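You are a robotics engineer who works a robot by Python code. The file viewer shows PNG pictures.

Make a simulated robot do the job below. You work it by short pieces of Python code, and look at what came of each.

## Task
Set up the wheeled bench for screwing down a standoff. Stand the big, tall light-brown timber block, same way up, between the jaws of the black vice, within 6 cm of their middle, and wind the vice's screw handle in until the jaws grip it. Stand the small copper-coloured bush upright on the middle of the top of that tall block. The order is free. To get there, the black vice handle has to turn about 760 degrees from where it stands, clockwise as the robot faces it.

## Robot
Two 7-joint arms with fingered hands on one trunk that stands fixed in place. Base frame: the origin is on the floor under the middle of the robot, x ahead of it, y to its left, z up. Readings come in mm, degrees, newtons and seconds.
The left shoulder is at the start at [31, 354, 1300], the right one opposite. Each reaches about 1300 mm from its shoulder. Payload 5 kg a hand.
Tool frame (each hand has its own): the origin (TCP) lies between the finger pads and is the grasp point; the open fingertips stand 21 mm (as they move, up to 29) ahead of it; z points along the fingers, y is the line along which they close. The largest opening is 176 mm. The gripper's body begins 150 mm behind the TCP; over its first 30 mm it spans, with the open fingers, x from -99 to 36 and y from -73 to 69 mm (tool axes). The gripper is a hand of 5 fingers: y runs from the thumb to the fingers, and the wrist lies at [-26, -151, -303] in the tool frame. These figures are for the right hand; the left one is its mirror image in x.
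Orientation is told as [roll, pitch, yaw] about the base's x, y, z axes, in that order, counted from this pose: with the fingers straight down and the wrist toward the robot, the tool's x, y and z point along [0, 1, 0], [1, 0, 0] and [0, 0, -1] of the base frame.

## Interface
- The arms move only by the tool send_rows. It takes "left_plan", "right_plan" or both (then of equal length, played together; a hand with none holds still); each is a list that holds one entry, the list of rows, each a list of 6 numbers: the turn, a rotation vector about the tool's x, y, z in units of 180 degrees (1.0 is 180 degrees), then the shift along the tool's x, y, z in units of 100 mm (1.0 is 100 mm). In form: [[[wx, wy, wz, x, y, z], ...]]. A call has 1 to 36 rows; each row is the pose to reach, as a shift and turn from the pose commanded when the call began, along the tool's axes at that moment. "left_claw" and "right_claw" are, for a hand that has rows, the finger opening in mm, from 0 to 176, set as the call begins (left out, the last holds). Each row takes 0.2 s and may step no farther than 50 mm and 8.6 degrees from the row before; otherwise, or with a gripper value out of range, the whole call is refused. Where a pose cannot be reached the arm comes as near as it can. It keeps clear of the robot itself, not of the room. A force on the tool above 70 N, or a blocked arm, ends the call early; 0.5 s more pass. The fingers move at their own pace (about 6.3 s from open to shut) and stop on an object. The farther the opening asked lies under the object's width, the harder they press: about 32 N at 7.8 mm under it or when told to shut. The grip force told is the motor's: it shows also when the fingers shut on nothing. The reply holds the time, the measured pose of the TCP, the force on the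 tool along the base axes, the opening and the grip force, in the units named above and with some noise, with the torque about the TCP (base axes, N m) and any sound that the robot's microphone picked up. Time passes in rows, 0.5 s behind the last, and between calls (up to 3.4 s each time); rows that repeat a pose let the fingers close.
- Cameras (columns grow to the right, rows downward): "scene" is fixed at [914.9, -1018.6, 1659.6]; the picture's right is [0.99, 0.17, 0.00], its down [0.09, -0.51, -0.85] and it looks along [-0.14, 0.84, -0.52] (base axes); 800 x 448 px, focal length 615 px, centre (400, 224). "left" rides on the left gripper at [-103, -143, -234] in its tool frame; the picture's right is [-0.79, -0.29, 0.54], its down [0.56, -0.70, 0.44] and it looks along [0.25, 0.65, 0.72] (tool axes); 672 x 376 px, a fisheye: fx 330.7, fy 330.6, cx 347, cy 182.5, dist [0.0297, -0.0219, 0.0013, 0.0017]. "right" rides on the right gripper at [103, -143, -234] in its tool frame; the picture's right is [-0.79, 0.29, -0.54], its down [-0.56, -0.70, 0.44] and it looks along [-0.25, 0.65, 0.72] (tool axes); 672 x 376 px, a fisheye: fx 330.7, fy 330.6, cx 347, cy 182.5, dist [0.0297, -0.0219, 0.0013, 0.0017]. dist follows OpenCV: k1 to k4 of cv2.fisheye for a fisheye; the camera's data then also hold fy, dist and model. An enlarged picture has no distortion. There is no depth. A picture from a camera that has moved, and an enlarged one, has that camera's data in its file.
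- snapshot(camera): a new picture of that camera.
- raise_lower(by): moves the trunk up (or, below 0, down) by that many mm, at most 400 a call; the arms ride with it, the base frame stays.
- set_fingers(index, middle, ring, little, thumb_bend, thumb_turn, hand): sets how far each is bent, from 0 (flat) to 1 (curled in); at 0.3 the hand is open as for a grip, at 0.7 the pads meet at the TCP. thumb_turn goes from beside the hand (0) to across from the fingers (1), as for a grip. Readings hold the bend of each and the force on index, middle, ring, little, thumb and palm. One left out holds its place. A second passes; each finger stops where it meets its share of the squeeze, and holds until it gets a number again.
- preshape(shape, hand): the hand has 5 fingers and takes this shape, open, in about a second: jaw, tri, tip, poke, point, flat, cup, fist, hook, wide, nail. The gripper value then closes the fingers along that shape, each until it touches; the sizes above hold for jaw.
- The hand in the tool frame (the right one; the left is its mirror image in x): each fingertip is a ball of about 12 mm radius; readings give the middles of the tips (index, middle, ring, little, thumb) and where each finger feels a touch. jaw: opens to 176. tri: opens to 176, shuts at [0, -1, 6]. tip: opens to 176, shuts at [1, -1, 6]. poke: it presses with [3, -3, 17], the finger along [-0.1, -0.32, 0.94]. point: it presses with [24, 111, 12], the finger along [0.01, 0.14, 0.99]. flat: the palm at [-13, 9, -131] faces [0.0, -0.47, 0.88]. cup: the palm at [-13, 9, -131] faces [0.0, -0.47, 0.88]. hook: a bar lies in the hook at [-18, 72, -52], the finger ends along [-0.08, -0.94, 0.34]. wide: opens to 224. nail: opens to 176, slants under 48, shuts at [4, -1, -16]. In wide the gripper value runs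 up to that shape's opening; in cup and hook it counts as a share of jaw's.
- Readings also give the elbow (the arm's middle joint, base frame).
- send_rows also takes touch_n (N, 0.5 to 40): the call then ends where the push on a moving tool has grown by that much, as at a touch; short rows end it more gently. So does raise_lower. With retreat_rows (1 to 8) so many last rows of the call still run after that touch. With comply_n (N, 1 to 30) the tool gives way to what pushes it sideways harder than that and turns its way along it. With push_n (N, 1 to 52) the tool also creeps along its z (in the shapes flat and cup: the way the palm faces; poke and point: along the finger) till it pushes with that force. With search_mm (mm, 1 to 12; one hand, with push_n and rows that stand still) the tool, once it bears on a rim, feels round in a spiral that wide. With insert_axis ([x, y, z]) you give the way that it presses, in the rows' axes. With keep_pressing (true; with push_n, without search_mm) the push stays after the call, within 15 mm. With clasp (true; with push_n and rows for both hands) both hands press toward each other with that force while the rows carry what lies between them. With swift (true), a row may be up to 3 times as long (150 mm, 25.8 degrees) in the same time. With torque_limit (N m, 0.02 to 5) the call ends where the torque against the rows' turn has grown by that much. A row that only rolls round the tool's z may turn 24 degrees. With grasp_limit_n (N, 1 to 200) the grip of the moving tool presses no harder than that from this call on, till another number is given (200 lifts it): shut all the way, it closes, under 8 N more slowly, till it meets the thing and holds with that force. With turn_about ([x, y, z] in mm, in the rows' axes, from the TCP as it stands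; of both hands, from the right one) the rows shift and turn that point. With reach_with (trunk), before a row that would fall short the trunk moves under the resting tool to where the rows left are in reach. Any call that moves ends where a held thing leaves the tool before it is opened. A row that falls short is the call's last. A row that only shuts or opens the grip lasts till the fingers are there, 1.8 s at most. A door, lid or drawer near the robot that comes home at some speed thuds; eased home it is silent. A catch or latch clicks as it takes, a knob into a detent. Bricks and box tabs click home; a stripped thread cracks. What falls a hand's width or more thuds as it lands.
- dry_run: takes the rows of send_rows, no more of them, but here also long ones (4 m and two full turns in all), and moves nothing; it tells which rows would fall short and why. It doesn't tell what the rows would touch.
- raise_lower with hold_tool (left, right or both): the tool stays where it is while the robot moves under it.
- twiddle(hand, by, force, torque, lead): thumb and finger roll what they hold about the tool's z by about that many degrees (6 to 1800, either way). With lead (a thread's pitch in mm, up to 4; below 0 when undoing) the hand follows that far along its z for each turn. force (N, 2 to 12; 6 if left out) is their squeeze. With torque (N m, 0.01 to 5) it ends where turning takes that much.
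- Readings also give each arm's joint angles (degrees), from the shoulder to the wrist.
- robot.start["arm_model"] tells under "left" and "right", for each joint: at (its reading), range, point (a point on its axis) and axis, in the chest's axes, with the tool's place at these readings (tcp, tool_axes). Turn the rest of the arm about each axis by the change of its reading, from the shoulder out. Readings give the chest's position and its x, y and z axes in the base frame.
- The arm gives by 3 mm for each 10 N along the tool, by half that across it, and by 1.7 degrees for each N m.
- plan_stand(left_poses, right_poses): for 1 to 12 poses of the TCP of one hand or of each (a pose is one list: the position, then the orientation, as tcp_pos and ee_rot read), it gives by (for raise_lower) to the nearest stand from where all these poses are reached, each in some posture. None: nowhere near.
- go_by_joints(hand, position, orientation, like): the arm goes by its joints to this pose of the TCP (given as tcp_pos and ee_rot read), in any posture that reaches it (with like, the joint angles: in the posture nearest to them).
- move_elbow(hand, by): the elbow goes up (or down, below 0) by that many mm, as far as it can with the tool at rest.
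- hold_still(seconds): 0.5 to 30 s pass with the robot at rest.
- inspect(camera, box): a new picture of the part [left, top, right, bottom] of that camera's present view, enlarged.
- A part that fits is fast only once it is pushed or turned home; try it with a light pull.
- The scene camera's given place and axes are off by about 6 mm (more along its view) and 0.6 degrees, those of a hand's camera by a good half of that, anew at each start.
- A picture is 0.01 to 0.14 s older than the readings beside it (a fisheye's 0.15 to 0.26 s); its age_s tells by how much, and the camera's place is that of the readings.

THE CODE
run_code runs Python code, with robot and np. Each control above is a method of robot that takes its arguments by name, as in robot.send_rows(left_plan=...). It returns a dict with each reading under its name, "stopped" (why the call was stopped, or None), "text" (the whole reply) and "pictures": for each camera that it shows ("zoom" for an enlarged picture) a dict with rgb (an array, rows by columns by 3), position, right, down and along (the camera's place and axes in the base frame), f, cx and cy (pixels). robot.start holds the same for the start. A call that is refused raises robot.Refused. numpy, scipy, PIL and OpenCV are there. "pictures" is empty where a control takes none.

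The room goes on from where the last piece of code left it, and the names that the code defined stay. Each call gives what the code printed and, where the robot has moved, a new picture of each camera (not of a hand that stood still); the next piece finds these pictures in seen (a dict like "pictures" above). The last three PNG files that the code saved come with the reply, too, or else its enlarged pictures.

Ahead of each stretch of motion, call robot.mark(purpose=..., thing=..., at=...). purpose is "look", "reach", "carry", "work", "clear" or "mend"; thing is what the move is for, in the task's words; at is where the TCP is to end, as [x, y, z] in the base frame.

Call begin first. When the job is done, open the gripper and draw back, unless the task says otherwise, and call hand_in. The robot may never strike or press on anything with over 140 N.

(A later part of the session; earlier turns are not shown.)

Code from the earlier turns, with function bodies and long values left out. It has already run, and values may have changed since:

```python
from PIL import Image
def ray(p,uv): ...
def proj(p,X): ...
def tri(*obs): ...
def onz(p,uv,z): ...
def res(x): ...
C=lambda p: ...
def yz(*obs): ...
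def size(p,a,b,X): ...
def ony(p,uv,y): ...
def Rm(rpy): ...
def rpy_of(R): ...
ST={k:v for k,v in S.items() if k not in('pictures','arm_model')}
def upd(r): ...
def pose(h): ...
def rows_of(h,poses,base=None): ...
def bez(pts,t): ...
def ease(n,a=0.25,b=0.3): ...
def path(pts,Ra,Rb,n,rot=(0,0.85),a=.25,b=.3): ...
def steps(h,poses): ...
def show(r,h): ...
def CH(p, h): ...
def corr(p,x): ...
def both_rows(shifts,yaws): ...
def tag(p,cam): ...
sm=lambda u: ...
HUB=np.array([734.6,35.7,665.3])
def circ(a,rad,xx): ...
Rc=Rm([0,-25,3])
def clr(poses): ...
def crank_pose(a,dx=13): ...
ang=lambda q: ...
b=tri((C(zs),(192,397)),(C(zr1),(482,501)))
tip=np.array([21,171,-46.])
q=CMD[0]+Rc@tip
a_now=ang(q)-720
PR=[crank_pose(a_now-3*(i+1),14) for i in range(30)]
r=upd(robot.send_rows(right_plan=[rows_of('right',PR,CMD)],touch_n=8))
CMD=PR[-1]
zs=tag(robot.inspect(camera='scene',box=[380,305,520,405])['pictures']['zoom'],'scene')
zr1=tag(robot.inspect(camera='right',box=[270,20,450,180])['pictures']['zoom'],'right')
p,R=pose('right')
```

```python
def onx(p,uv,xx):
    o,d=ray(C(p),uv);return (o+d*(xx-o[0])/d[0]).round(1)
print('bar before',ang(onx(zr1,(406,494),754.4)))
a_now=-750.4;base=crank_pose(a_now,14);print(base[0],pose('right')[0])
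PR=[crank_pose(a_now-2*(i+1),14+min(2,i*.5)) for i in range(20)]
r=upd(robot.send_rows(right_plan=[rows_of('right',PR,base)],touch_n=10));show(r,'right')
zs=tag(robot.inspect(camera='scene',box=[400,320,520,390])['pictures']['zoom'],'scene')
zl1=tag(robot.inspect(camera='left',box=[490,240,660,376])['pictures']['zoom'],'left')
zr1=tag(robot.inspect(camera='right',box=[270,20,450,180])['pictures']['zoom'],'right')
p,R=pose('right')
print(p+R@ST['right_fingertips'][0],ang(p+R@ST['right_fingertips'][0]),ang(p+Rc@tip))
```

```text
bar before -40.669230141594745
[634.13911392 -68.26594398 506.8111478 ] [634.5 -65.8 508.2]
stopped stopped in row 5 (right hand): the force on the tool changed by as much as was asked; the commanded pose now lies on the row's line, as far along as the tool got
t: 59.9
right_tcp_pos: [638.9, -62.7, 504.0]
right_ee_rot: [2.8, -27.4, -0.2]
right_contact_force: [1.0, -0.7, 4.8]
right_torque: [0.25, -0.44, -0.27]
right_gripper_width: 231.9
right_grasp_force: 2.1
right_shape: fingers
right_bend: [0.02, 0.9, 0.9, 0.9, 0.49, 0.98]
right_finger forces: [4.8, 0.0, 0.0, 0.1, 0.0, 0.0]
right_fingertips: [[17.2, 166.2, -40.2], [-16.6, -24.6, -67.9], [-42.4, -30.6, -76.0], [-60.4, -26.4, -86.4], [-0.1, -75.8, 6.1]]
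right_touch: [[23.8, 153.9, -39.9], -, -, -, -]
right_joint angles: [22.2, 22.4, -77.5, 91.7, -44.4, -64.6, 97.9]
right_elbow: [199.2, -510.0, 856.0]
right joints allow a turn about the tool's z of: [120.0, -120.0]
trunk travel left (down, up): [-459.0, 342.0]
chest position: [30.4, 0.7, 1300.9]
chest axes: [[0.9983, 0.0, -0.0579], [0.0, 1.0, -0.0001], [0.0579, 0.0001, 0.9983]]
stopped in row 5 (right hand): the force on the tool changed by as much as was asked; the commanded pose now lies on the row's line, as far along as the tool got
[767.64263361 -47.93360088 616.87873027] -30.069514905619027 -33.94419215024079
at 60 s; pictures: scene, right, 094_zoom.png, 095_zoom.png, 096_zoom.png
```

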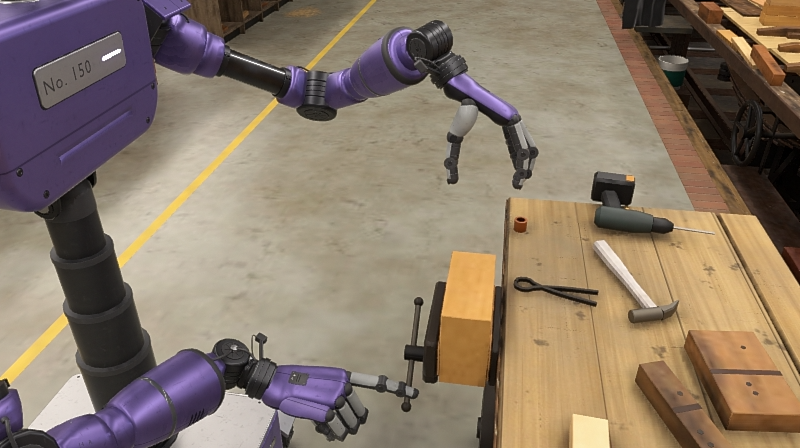

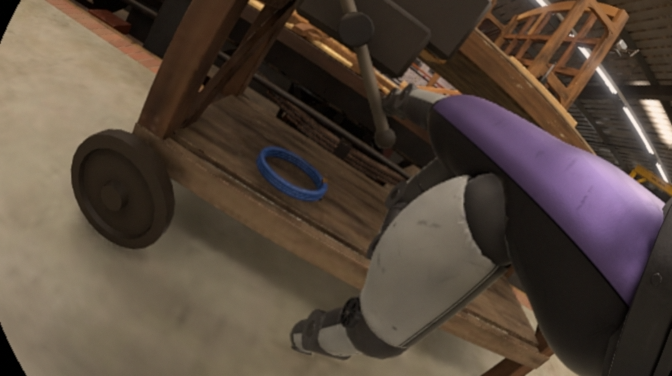

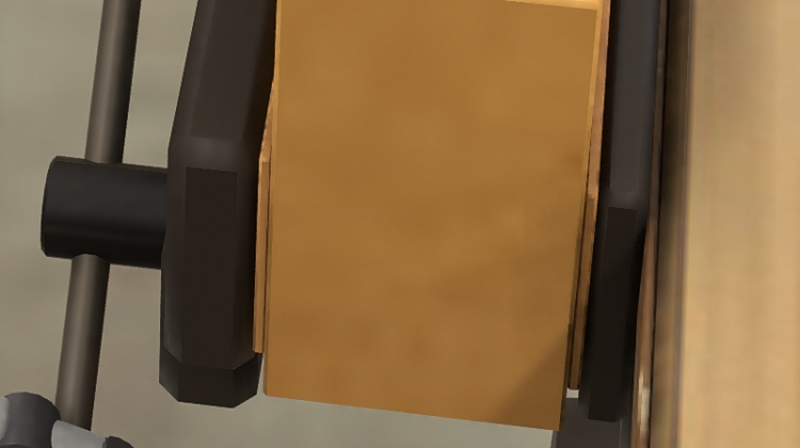

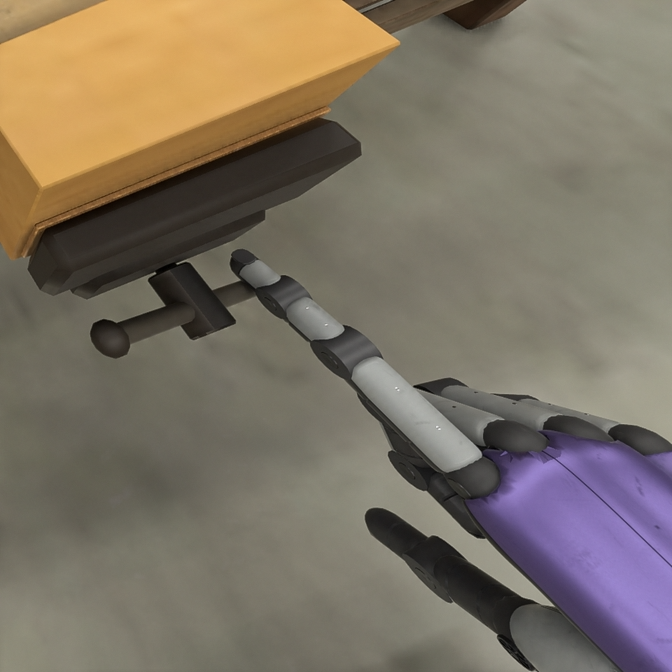

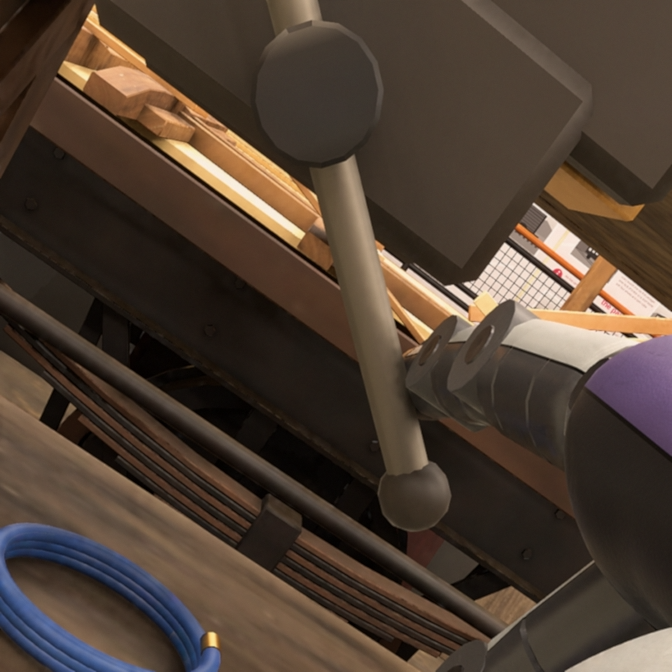

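```python
print('bar after',ang(onx(zr1,(414,496),754.4)))
p,R=pose('right');T=p+[-120,-70,50]
robot.mark(purpose='clear',thing='black vice handle',at=T.round().tolist())
PR=path([p,p+[-6,-10,12],p+[-70,-10,12],T],R,R,8,a=.5,b=.4)
print(np.array([q[0]-p for q in PR]).round())
r=upd(robot.send_rows(right_plan=[rows_of('right',PR)]));show(r,'right')
zs=tag(robot.inspect(camera='scene',box=[380,235,540,420])['pictures']['zoom'],'scene')
zl1=tag(robot.inspect(camera='left',box=[450,145,660,376])['pictures']['zoom'],'left')
zs2=tag(robot.inspect(camera='scene',box=[480,190,580,260])['pictures']['zoom'],'scene')
```

```text
bar after -39.59802283072911
[[  -3.   -3.    3.]
 [ -17.   -8.    8.]
 [ -38.  -14.   14.]
 [ -63.  -25.   21.]
 [ -85.  -38.   30.]
 [-104.  -53.   39.]
 [-116.  -65.   47.]
 [-120.  -70.   50.]]
stopped None
t: 62.7
right_tcp_pos: [520.0, -135.8, 553.2]
right_ee_rot: [2.0, -26.5, 0.8]
right_contact_force: [0.2, -0.7, -0.3]
right_torque: [0.05, -0.05, 0.02]
right_gripper_width: 241.3
right_grasp_force: 0.0
right_shape: fingers
right_bend: [0.0, 0.9, 0.9, 0.9, 0.49, 0.98]
right_finger forces: [0.0, 0.1, 0.1, 0.0, 0.0, 0.0]
right_fingertips: [[21.4, 172.7, -49.6], [-16.6, -24.6, -67.9], [-42.4, -30.6, -76.0], [-60.4, -26.4, -86.4], [-0.1, -75.8, 6.1]]
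right_joint angles: [15.1, 34.7, -79.6, 110.9, -47.6, -71.7, 95.4]
right_elbow: [130.9, -607.4, 878.3]
right joints allow a turn about the tool's z of: [140.0, -120.0]
trunk travel left (down, up): [-459.0, 342.0]
chest position: [30.4, 0.6, 1300.5]
chest axes: [[0.9983, 0.0, -0.058], [0.0, 1.0, -0.0001], [0.058, 0.0001, 0.9983]]
at 63 s; pictures: scene, right, 099_zoom.png, 100_zoom.png, 101_zoom.png
```

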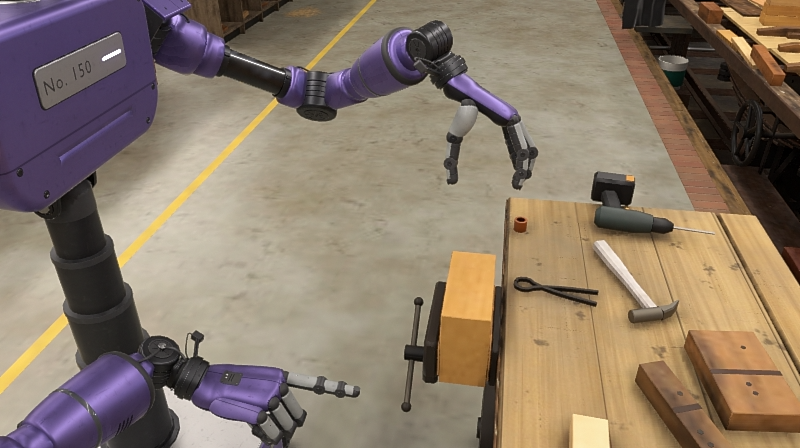

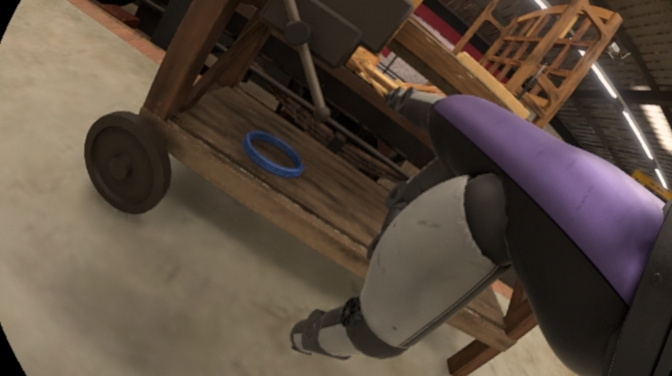

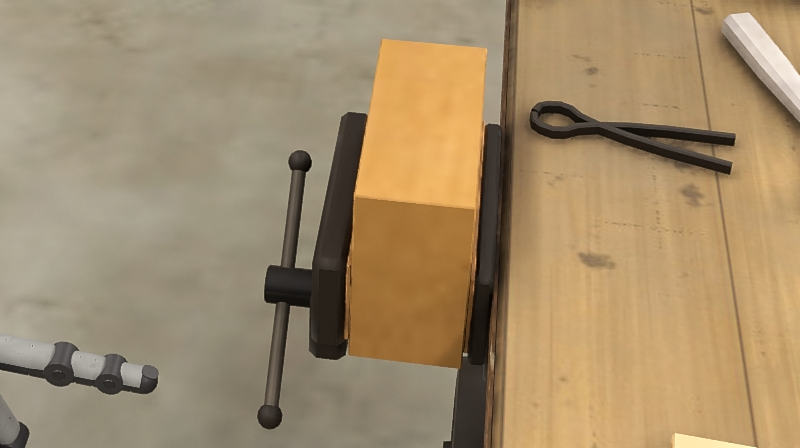

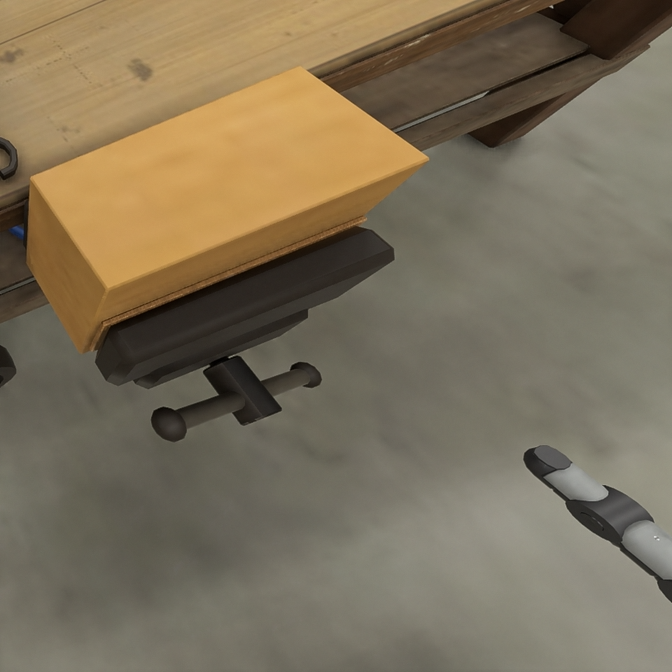

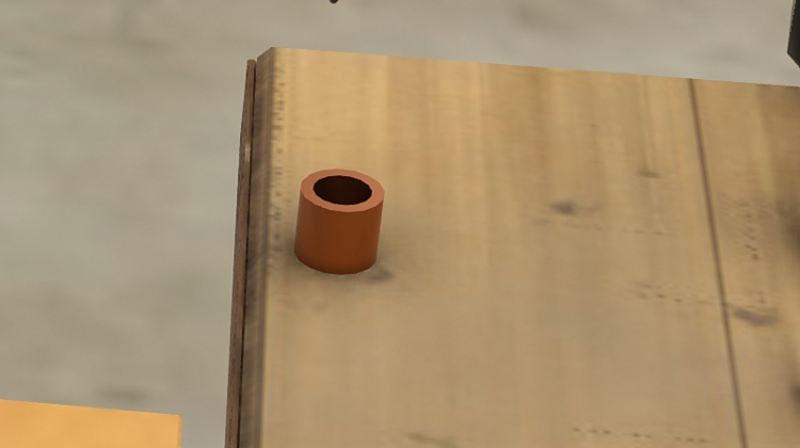

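```python
cs=[tri((C(zs),a),(C(zl1),b)) for a,b in(((382,39),(107,289)),((488,48),(30,178)),((354,196),(429,159)),((475,208),(302,67)))]
print(cs);TOP=np.mean([c[0] for c in cs],0);print('top',TOP)
b=tri((C(zs),(300,161)),(C(zl1),(169,424)));b2=tri((C(zs),(270,416)),(C(zl1),(306,375)));print(b,b2,np.degrees(np.arctan2(b2[0][2]-b[0][2],b[0][1]-b2[0][1])))
BU=np.array([986,399.8,829.]);pl,Rl=pose('left');Rb=Rm([0,0,0])
T=np.array([987,396.3,862.])
PL=path([pl,pl+[60,60,-15],T+[0,0,70],T],Rl,Rb,12,rot=(0,.8))
print(steps('left',PL))
robot.mark(purpose='reach',thing='small copper-coloured bush',at=[987,396,824])
r=upd(robot.send_rows(left_plan=[rows_of('left',PL)],left_claw=58));show(r,'left')
zl1=tag(robot.inspect(camera='left',box=[280,160,480,360])['pictures']['zoom'],'left')
zs2=tag(robot.inspect(camera='scene',box=[460,170,590,250])['pictures']['zoom'],'scene')
pl,Rl=pose('left')
print(proj(C(zl1),BU),proj(C(zl1),pl+np.array(ST['left_fingertips'])@Rl.T).round(),proj(C(zs2),pl+np.array(ST['left_fingertips'])@Rl.T).round())
```

```text
[(array([828.2, 150.7, 879.1]), [0.7, 0.7]), (array([926.1, 151.4, 878.1]), [1.5, 1.5]), (array([827.5, -78.6, 878.4]), [0.5, 0.5]), (array([924. , -79.1, 878.7]), [1.1, 1.1])]
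top [876.45   36.1   878.575]
(array([754.4, 128.5, 742.6]), [1.1, 1.1]) (array([754. , -57.6, 588.6]), [0.9, 0.9]) -39.60816777771089
(np.float64(22.0), np.float64(2.3))
stopped None
t: 65.5
left_tcp_pos: [986.6, 396.6, 863.9]
left_ee_rot: [-0.2, -0.2, -0.1]
left_contact_force: [-0.1, -0.3, -0.7]
left_torque: [0.05, 0.01, 0.0]
left_gripper_width: 58.1
left_grasp_force: 0.0
left_shape: jaw
left_bend: [0.57, 0.57, 0.57, 0.57, 0.57, 1.0]
left_finger forces: [0.1, 0.0, 0.1, 0.0, 0.1, 0.1]
left_fingertips: [[-10.7, 40.6, 5.8], [19.9, 41.7, 6.4], [47.9, 42.9, -0.3], [75.5, 46.7, -21.1], [-0.1, -42.9, 4.9]]
left_joint angles: [56.7, 31.4, -40.7, 76.4, 36.3, -72.2, 26.1]
left_elbow: [402.9, 595.6, 1064.4]
left joints allow a turn about the tool's z of: [70.0, -90.0]
trunk travel left (down, up): [-459.0, 342.0]
chest position: [30.5, 0.5, 1300.6]
chest axes: [[0.9983, 0.0, -0.058], [0.0, 1.0, 0.0], [0.058, 0.0, 0.9983]]
[[270.80425198 308.51638215]] [[221. 156.]
 [149. 202.]
 [ 74. 235.]
 [-30. 248.]
 [276. 406.]] [[474. 247.]
 [474. 215.]
 [477. 174.]
 [489. 109.]
 [290. 220.]]
at 65 s; pictures: scene, left, 104_zoom.png, 105_zoom.png
```

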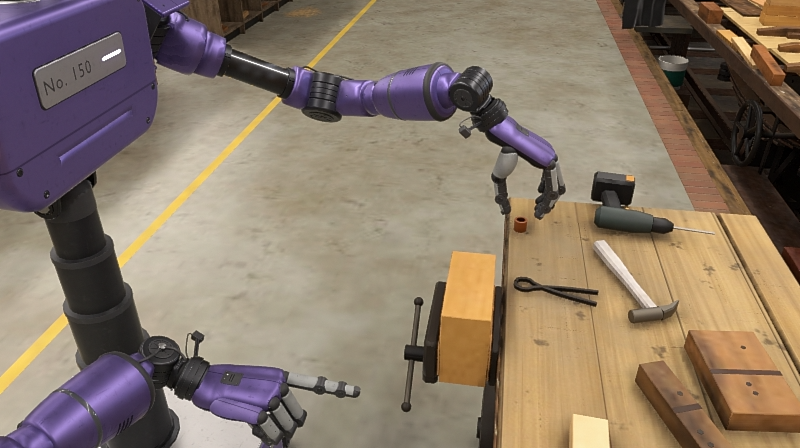

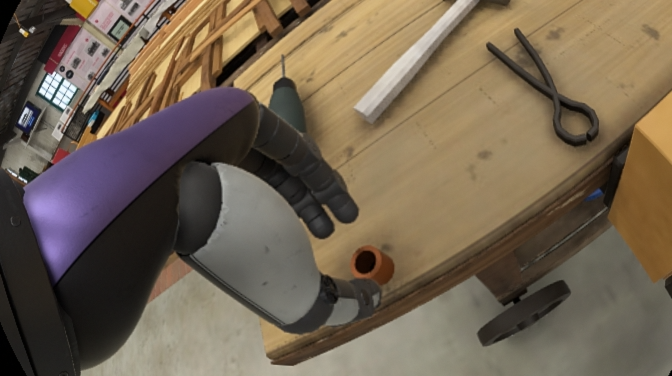

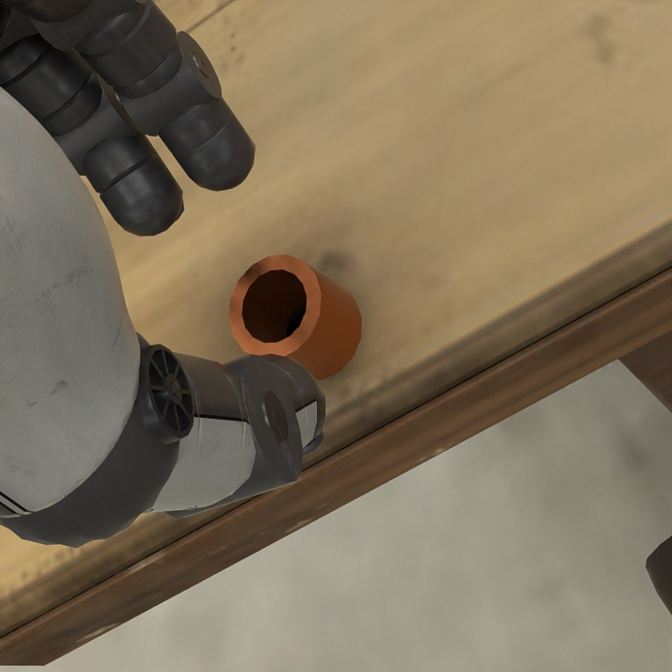

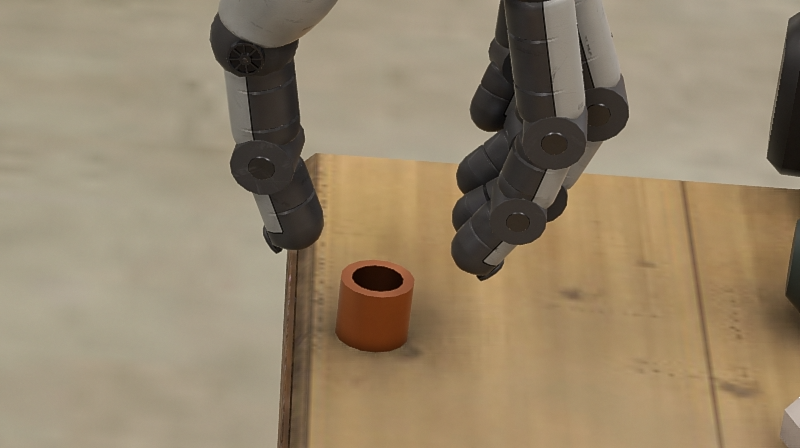

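```python
print(tri((C(zl1),(275,305.5)),(C(zs2),(377.5,278))))
base=(T,Rb);G=np.array([985.3,394.3,824.])
PL=path([T,G+[0,0,15],G],Rb,Rb,5,a=.4,b=.5)
r=upd(robot.send_rows(left_plan=[rows_of('left',PL,base)],left_claw=48));print(r['stopped'],r['left_tcp_pos'],r['left_contact_force'],r['left_finger forces'])
if not r['stopped'] and max(r['left_finger forces'])<1:
    r=upd(robot.send_rows(left_plan=[[[0,0,0,0,0,0]]],left_claw=15,grasp_limit_n=12));show(r,'left')
zl1=tag(robot.inspect(camera='left',box=[280,160,480,360])['pictures']['zoom'],'left')
zs2=tag(robot.inspect(camera='scene',box=[460,170,590,250])['pictures']['zoom'],'scene')
```

```text
(array([986. , 397.8, 830.3]), [0.5, 0.5])
None [984.7, 393.9, 824.4] [0.4, 0.0, 0.5] [0.0, 0.0, 0.0, 0.1, 0.0, 0.0]
stopped None
t: 68.1
left_tcp_pos: [984.6, 394.0, 824.3]
left_ee_rot: [-0.1, -0.2, -0.1]
left_contact_force: [0.2, -0.2, -0.7]
left_mean force: [-0.17, -0.14, 0.28]
left_torque: [0.03, -0.01, 0.02]
left_gripper_width: 24.5
left_grasp_force: 8.9
left_shape: jaw
left_bend: [0.65, 0.65, 0.68, 0.68, 0.64, 1.0]
left_finger forces: [5.5, 2.2, 0.0, 0.0, 7.1, 0.1]
left_fingertips: [[-10.9, 22.7, 6.2], [19.0, 23.7, 7.3], [47.8, 18.8, 0.7], [74.0, 21.5, -21.1], [-0.3, -27.3, 5.3]]
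left_touch: [[-4.9, 14.1, 7.4], [13.4, 14.5, 5.8], -, -, [2.0, -15.6, 5.4]]
left_joint angles: [54.5, 30.8, -41.0, 75.3, 34.9, -69.4, 26.2]
left_elbow: [395.5, 589.6, 1048.9]
left joints allow a turn about the tool's z of: [70.0, -90.0]
trunk travel left (down, up): [-459.0, 342.0]
chest position: [30.5, 0.6, 1300.5]
chest axes: [[0.9983, 0.0, -0.0581], [0.0, 1.0, 0.0], [0.0581, 0.0, 0.9983]]
at 68 s; pictures: scene, left, 109_zoom.png, 110_zoom.png
```

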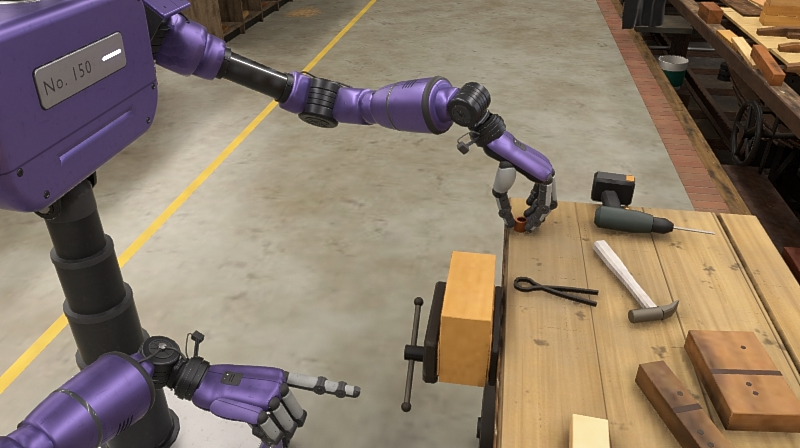

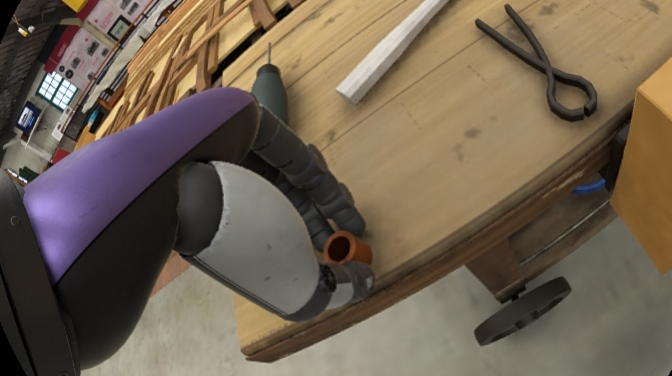

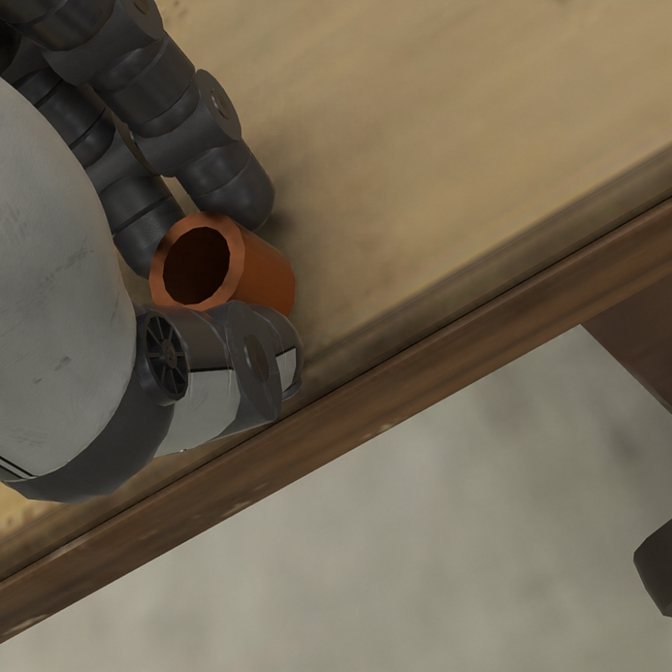

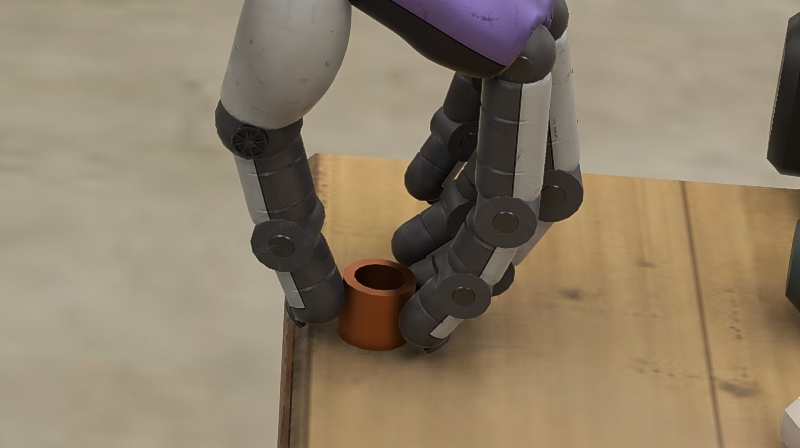

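```python
PLACE=np.array([TOP[0]-0.3,TOP[1]-4.3,824.3+TOP[2]-800.3])
robot.mark(purpose='carry',thing='small copper-coloured bush',at=PLACE.round().tolist())
L1=G+[0,-25,80]
PL=path([G,G+[0,0,55],L1],Rb,Rb,6,a=.6,b=.3)
r=upd(robot.send_rows(left_plan=[rows_of('left',PL,(G,Rb))],left_claw=0,grasp_limit_n=14));show(r,'left')
zl1=tag(robot.inspect(camera='left',box=[280,160,480,360])['pictures']['zoom'],'left')
zs2=tag(robot.inspect(camera='scene',box=[460,160,590,240])['pictures']['zoom'],'scene')
```

```text
stopped None
t: 69.7
left_tcp_pos: [984.4, 370.1, 903.6]
left_ee_rot: [-0.1, -0.2, -0.2]
left_contact_force: [-0.7, 0.3, -1.2]
left_torque: [0.01, 0.07, -0.02]
left_gripper_width: 23.3
left_grasp_force: 14.6
left_shape: jaw
left_bend: [0.65, 0.65, 0.68, 0.68, 0.64, 1.0]
left_finger forces: [8.2, 4.6, 0.0, 0.0, 11.6, 0.0]
left_fingertips: [[-10.9, 22.7, 6.2], [19.0, 23.7, 7.3], [48.1, 18.6, -0.2], [74.0, 21.5, -21.1], [0.1, -26.9, 4.8]]
left_touch: [[-4.7, 15.8, 6.8], [13.7, 15.0, 6.1], -, -, [2.0, -14.8, 4.9]]
left_joint angles: [59.2, 30.2, -41.0, 78.6, 35.9, -76.6, 27.9]
left_elbow: [416.7, 584.9, 1078.7]
left joints allow a turn about the tool's z of: [70.0, -90.0]
trunk travel left (down, up): [-459.0, 342.0]
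chest position: [30.6, 0.5, 1301.1]
chest axes: [[0.9983, 0.0, -0.058], [0.0, 1.0, 0.0001], [0.058, -0.0001, 0.9983]]
at 70 s; pictures: scene, left, 113_zoom.png, 114_zoom.png
```

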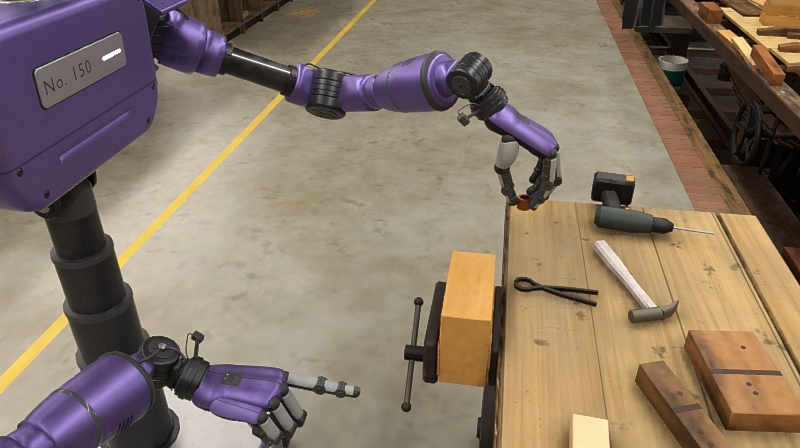

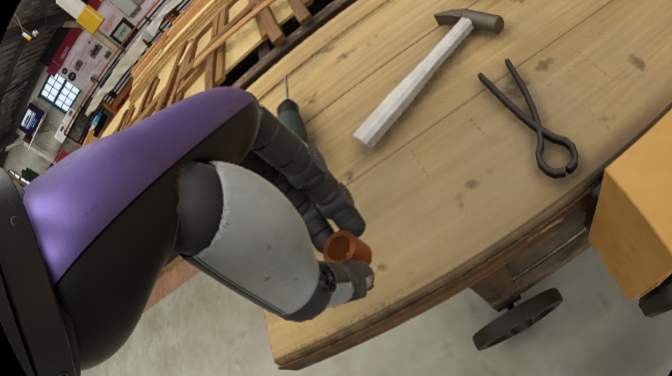

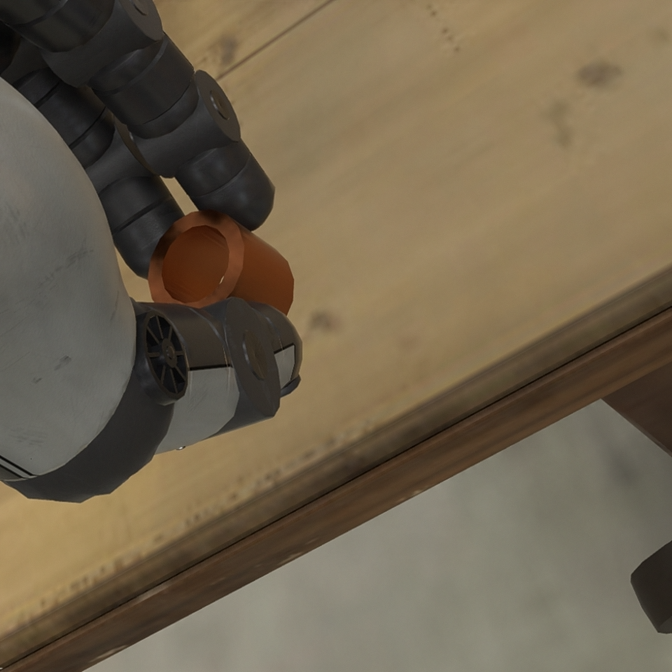

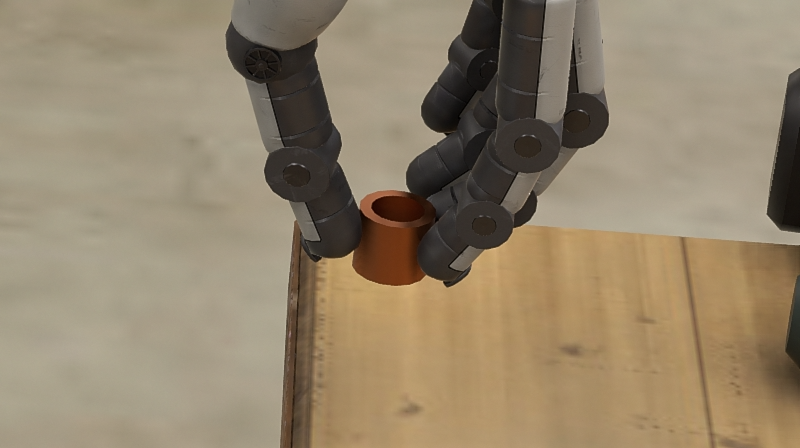

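```python
H=PLACE+[0,0,10]
PL=path([L1,L1+[-5,-110,60],H+[20,70,50],H+[0,0,40],H],Rb,Rb,16,a=.3,b=.45)
print(steps('left',PL),np.array([q[0] for q in PL]).round()[6:])
r=upd(robot.send_rows(left_plan=[rows_of('left',PL,(L1,Rb))]));show(r,'left')
zl1=tag(robot.inspect(camera='left',box=[240,130,490,376])['pictures']['zoom'],'left')
zs2=tag(robot.inspect(camera='scene',box=[400,240,545,325])['pictures']['zoom'],'scene')
pl,Rl=pose('left')
print(proj(C(zl1),[c[0] for c in cs]).round(),proj(C(zl1),pl+Rl@[4.3,0.3,-5.5]),proj(C(zs2),pl+Rl@[4.3,0.3,-5.5]),proj(C(zs2),TOP))
```

```text
(np.float64(32.6), np.float64(0.3)) [[945. 210. 950.]
 [934. 180. 953.]
 [922. 150. 954.]
 [910. 120. 953.]
 [899.  92. 950.]
 [889.  67. 945.]
 [881.  47. 937.]
 [877.  35. 926.]
 [876.  32. 916.]
 [876.  32. 913.]]
stopped None
t: 73.3
left_tcp_pos: [875.6, 32.9, 913.2]
left_ee_rot: [0.1, 0.3, -0.3]
left_contact_force: [0.1, 0.4, -1.0]
left_torque: [-0.05, 0.01, 0.0]
left_gripper_width: 21.8
left_grasp_force: 14.1
left_shape: jaw
left_bend: [0.65, 0.65, 0.68, 0.68, 0.65, 1.0]
left_finger forces: [8.1, 4.3, 0.0, 0.0, 11.6, 0.1]
left_fingertips: [[-10.9, 22.7, 6.2], [19.0, 23.7, 7.3], [48.1, 18.6, -0.2], [74.0, 21.5, -21.1], [0.1, -26.9, 4.8]]
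left_touch: [[-4.9, 15.9, 7.1], [14.0, 14.9, 5.9], -, -, [1.8, -15.0, 4.4]]
left_joint angles: [60.1, 9.7, -52.6, 87.8, 21.7, -92.5, 50.7]
left_elbow: [464.3, 410.4, 1051.5]
left joints allow a turn about the tool's z of: [110.0, -50.0]
trunk travel left (down, up): [-459.0, 342.0]
chest position: [30.4, 0.5, 1301.4]
chest axes: [[0.9983, 0.0, -0.0577], [0.0, 1.0, 0.0], [0.0577, 0.0, 0.9983]]
[[138. 554.]
 [106. 348.]
 [639. 274.]
 [503.  87.]] [[267.70942472 293.00562998]] [[390.61084938 144.89245089]] [[386.53179605 228.80033062]]
at 73 s; pictures: scene, left, 117_zoom.png, 118_zoom.png
```

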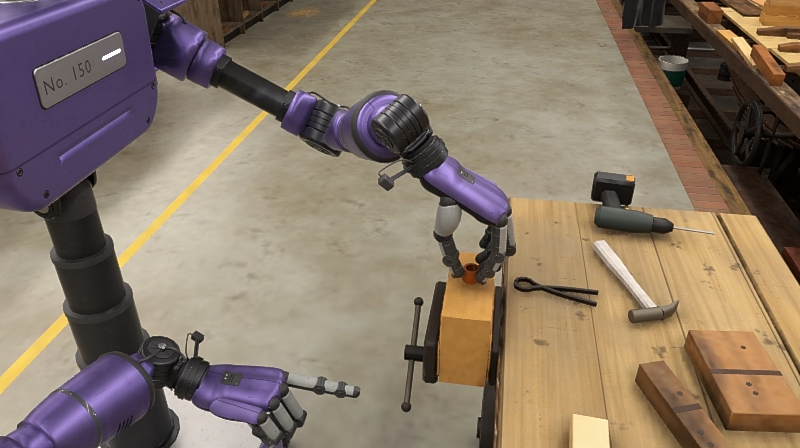

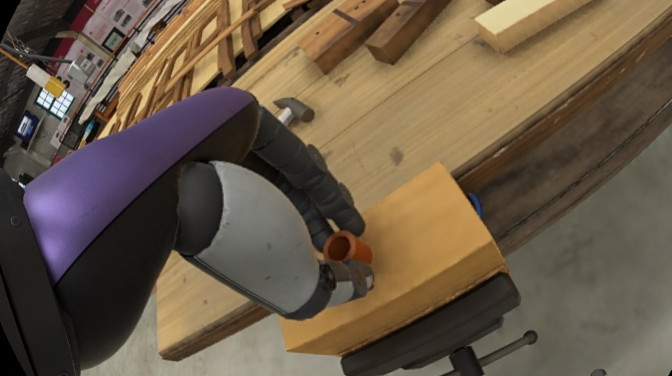

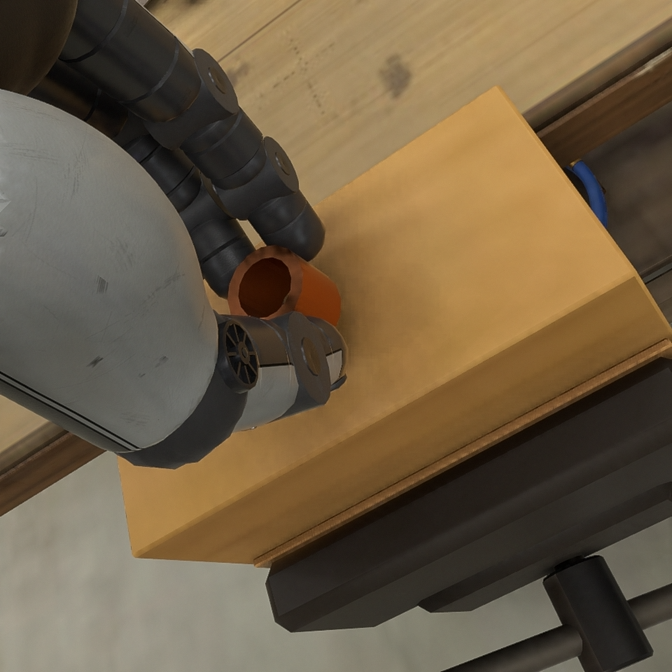

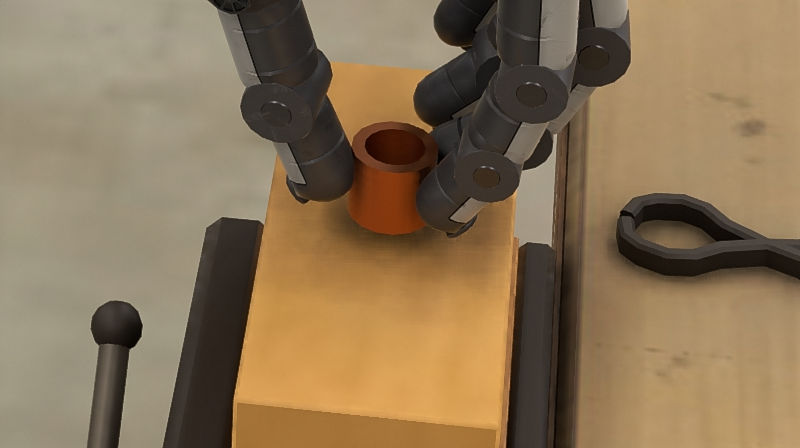

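```python
print(tri((C(zl1),(265,288)),(C(zs2),(395,147))))
PL=[(H+[-1,-0.5,-d],Rb) for d in(3.5,6.5,8.5,10,11.5,13,14.5)]
r=upd(robot.send_rows(left_plan=[rows_of('left',PL,(H,Rb))],touch_n=2.5));show(r,'left')
zs2=tag(robot.inspect(camera='scene',box=[400,240,545,325])['pictures']['zoom'],'scene')
```

```text
(array([878.1,  37.3, 918.3]), [0.7, 0.7])
stopped stopped in row 6 (left hand): the force on the tool changed by as much as was asked; the commanded pose now lies on the row's line, as far along as the tool got
t: 75.0
left_tcp_pos: [874.5, 31.3, 902.9]
left_ee_rot: [0.1, 0.2, -0.3]
left_contact_force: [-0.4, 0.7, 1.6]
left_torque: [-0.03, -0.05, 0.03]
left_gripper_width: 21.8
left_grasp_force: 13.5
left_shape: jaw
left_bend: [0.65, 0.65, 0.68, 0.68, 0.65, 1.0]
left_finger forces: [8.4, 4.7, 0.0, 0.0, 12.0, 0.1]
left_fingertips: [[-10.9, 22.7, 6.2], [18.2, 22.7, 6.5], [48.1, 18.6, -0.2], [74.0, 21.5, -21.1], [0.1, -26.9, 4.8]]
left_touch: [[-4.6, 14.6, 7.6], [13.9, 14.9, 5.5], -, -, [2.0, -14.6, 5.0]]
left_joint angles: [59.4, 9.8, -52.8, 87.8, 21.2, -91.9, 50.9]
left_elbow: [460.1, 408.2, 1050.0]
left joints allow a turn about the tool's z of: [110.0, -90.0]
trunk travel left (down, up): [-459.0, 342.0]
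chest position: [30.3, 0.5, 1301.4]
chest axes: [[0.9983, 0.0, -0.0577], [0.0, 1.0, 0.0001], [0.0577, -0.0001, 0.9983]]
stopped in row 6 (left hand): the force on the tool changed by as much as was asked; the commanded pose now lies on the row's line, as far along as the tool got
at 75 s; pictures: scene, left, 121_zoom.png
```

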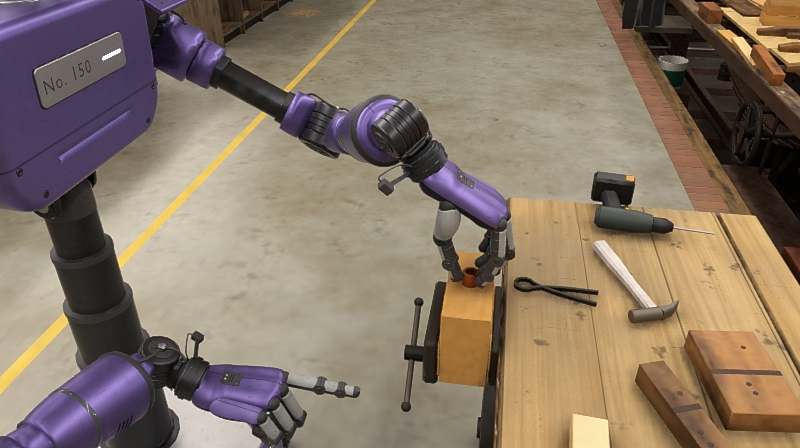

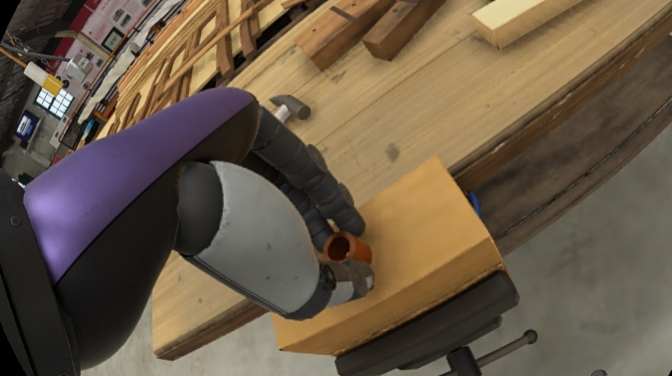

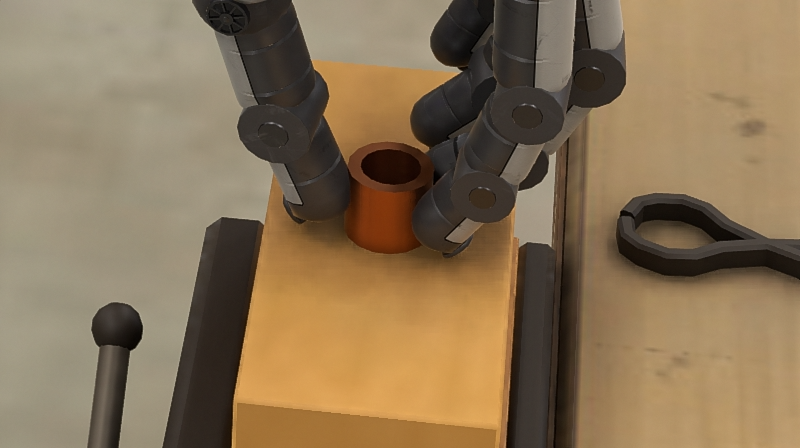

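```python
zprev=zs2
pl,Rl=pose('left');E=pl+[-30,150,130]
robot.mark(purpose='clear',thing='small copper-coloured bush',at=E.round().tolist())
PL=[(pl,Rl)]*5+path([pl,pl+[0,0,70],pl+[0,15,115],E],Rl,Rm([-8,0,0]),11,rot=(.4,1),a=.45,b=.35)
r=upd(robot.send_rows(left_plan=[rows_of('left',PL)],left_claw=100));show(r,'left')
zl1=tag(robot.inspect(camera='left',box=[380,130,630,376])['pictures']['zoom'],'left')
zs2=tag(robot.inspect(camera='scene',box=[400,240,545,325])['pictures']['zoom'],'scene')
zs=tag(robot.inspect(camera='scene',box=[380,235,540,420])['pictures']['zoom'],'scene')
def ballc(z):
    g=z['rgb'][290:340,80:155].astype(float).mean(2);m=g<100;yy,xx=np.nonzero(m);return xx.mean()+80,yy.min()+290,m.sum()
print(ballc(zprev),ballc(zs2))
```

```text
stopped None
t: 80.2
left_tcp_pos: [843.8, 181.2, 1032.6]
left_ee_rot: [-8.2, -0.3, 0.3]
left_contact_force: [-0.3, -0.7, 0.2]
left_torque: [0.04, -0.01, -0.06]
left_gripper_width: 99.1
left_grasp_force: 0.1
left_shape: jaw
left_bend: [0.47, 0.47, 0.47, 0.47, 0.48, 1.0]
left_finger forces: [0.0, 0.0, 0.0, 0.0, 0.1, 0.1]
left_fingertips: [[-11.2, 61.7, 6.9], [20.0, 62.0, 6.4], [48.0, 63.1, 1.5], [74.4, 67.3, -21.0], [-0.6, -64.6, 4.9]]
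left_joint angles: [60.5, 26.0, -40.9, 103.9, 37.3, -96.3, 49.4]
left_elbow: [431.6, 552.4, 1081.0]
left joints allow a turn about the tool's z of: [140.0, -140.0]
trunk travel left (down, up): [-459.0, 342.0]
chest position: [30.5, 0.4, 1301.1]
chest axes: [[0.9983, 0.0, -0.0579], [0.0, 1.0, 0.0001], [0.0579, -0.0001, 0.9983]]
(np.float64(116.77825552825553), np.int64(302), np.int64(1628)) (np.float64(116.78057775046096), np.int64(302), np.int64(1627))
at 80 s; pictures: scene, left, 124_zoom.png, 125_zoom.png, 126_zoom.png
```

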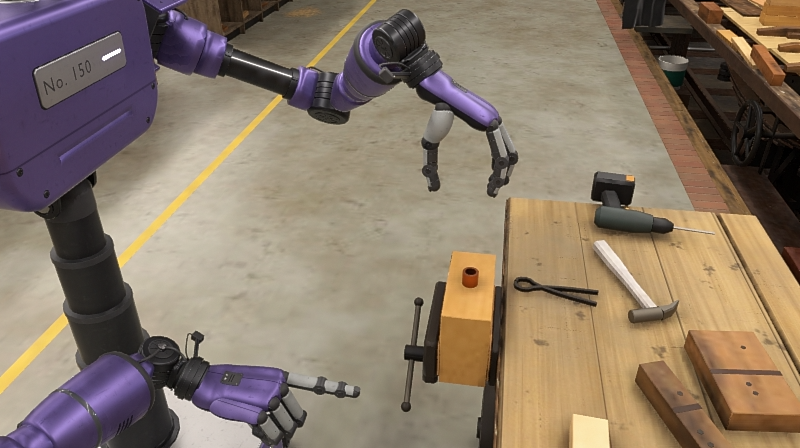

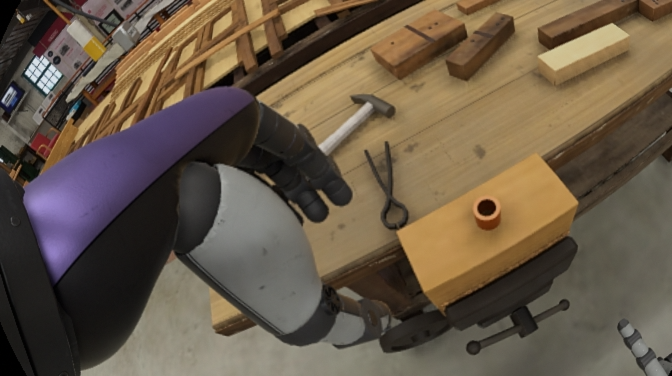

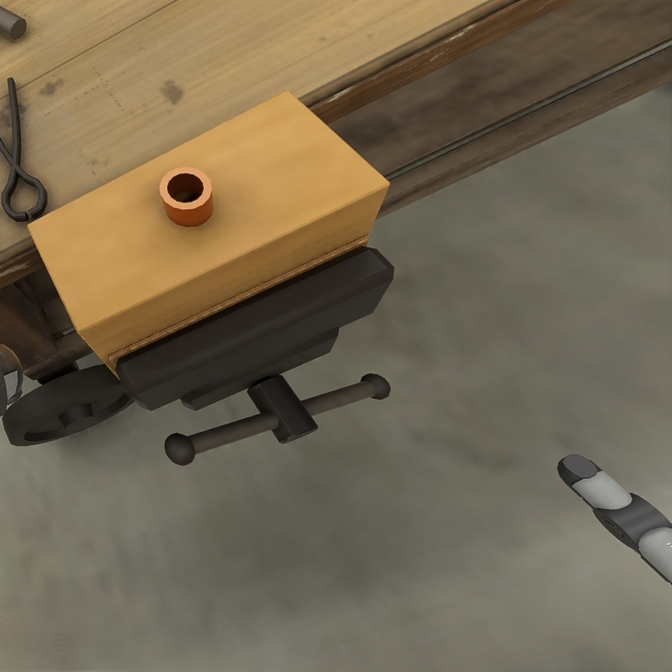

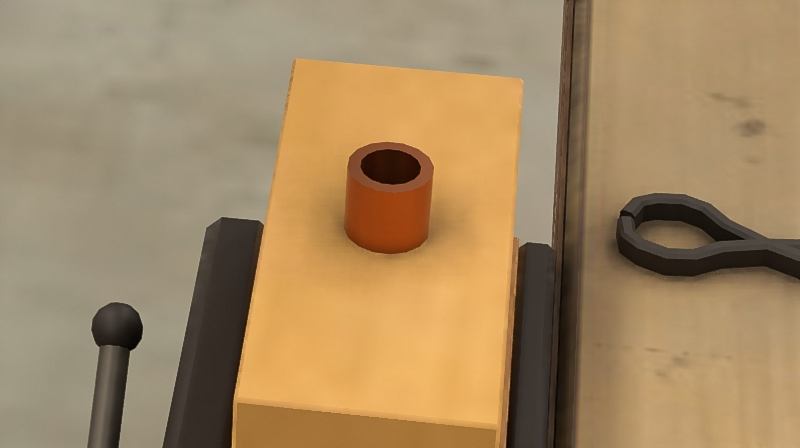

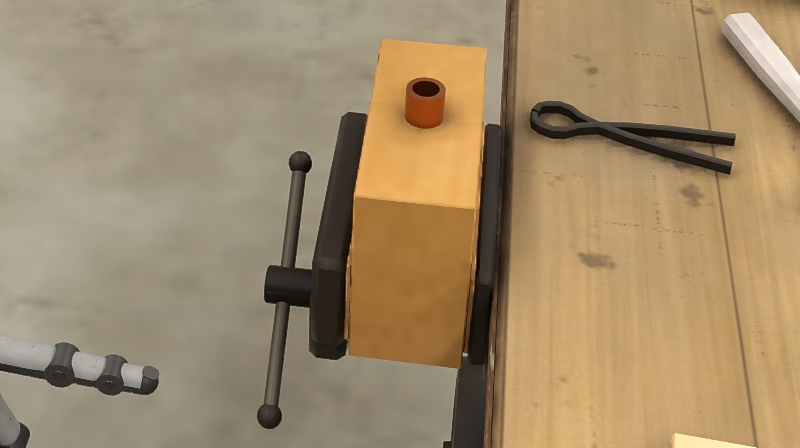

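```python
import os
print(sorted(os.listdir('.'))[-45:])
print('bush',tri((C(zl1),(186,187)),(C(zs2),(390.5,167))),'top',TOP)
b=tri((C(zs),(300.5,162)),(C(zl1),(179.5,448.5)));b2=tri((C(zs),(269,416)),(C(zl1),(375,386.5)));print(b,b2,np.degrees(np.arctan2(b2[0][2]-b[0][2],b[0][1]-b2[0][1])))
sn=tag(robot.snapshot(camera='right')['pictures']['right'],'right')
Image.fromarray(sn['rgb']).save('right_now.png')
zr1=tag(robot.inspect(camera='right',box=[250,0,390,140])['pictures']['zoom'],'right')
Image.fromarray(zr1['rgb']).save('right_zoom.png')
zj=tag(robot.inspect(camera='scene',box=[420,325,510,390])['pictures']['zoom'],'scene')
Image.fromarray(zj['rgb']).save('jaws.png')
```

```text
['.link', '.mark', '.new', '.shown', 'now.json', 'pics', 'printed.txt']
bush (array([876.5,  34.2, 910. ]), [0.0, 0.0]) top [876.45   36.1   878.575]
(array([754.8, 131.1, 739.2]), [0.8, 0.8]) (array([754.2, -60.3, 591.4]), [0.2, 0.2]) -37.67549240612013
at 80 s; pictures: right_now.png, right_zoom.png, jaws.png
```

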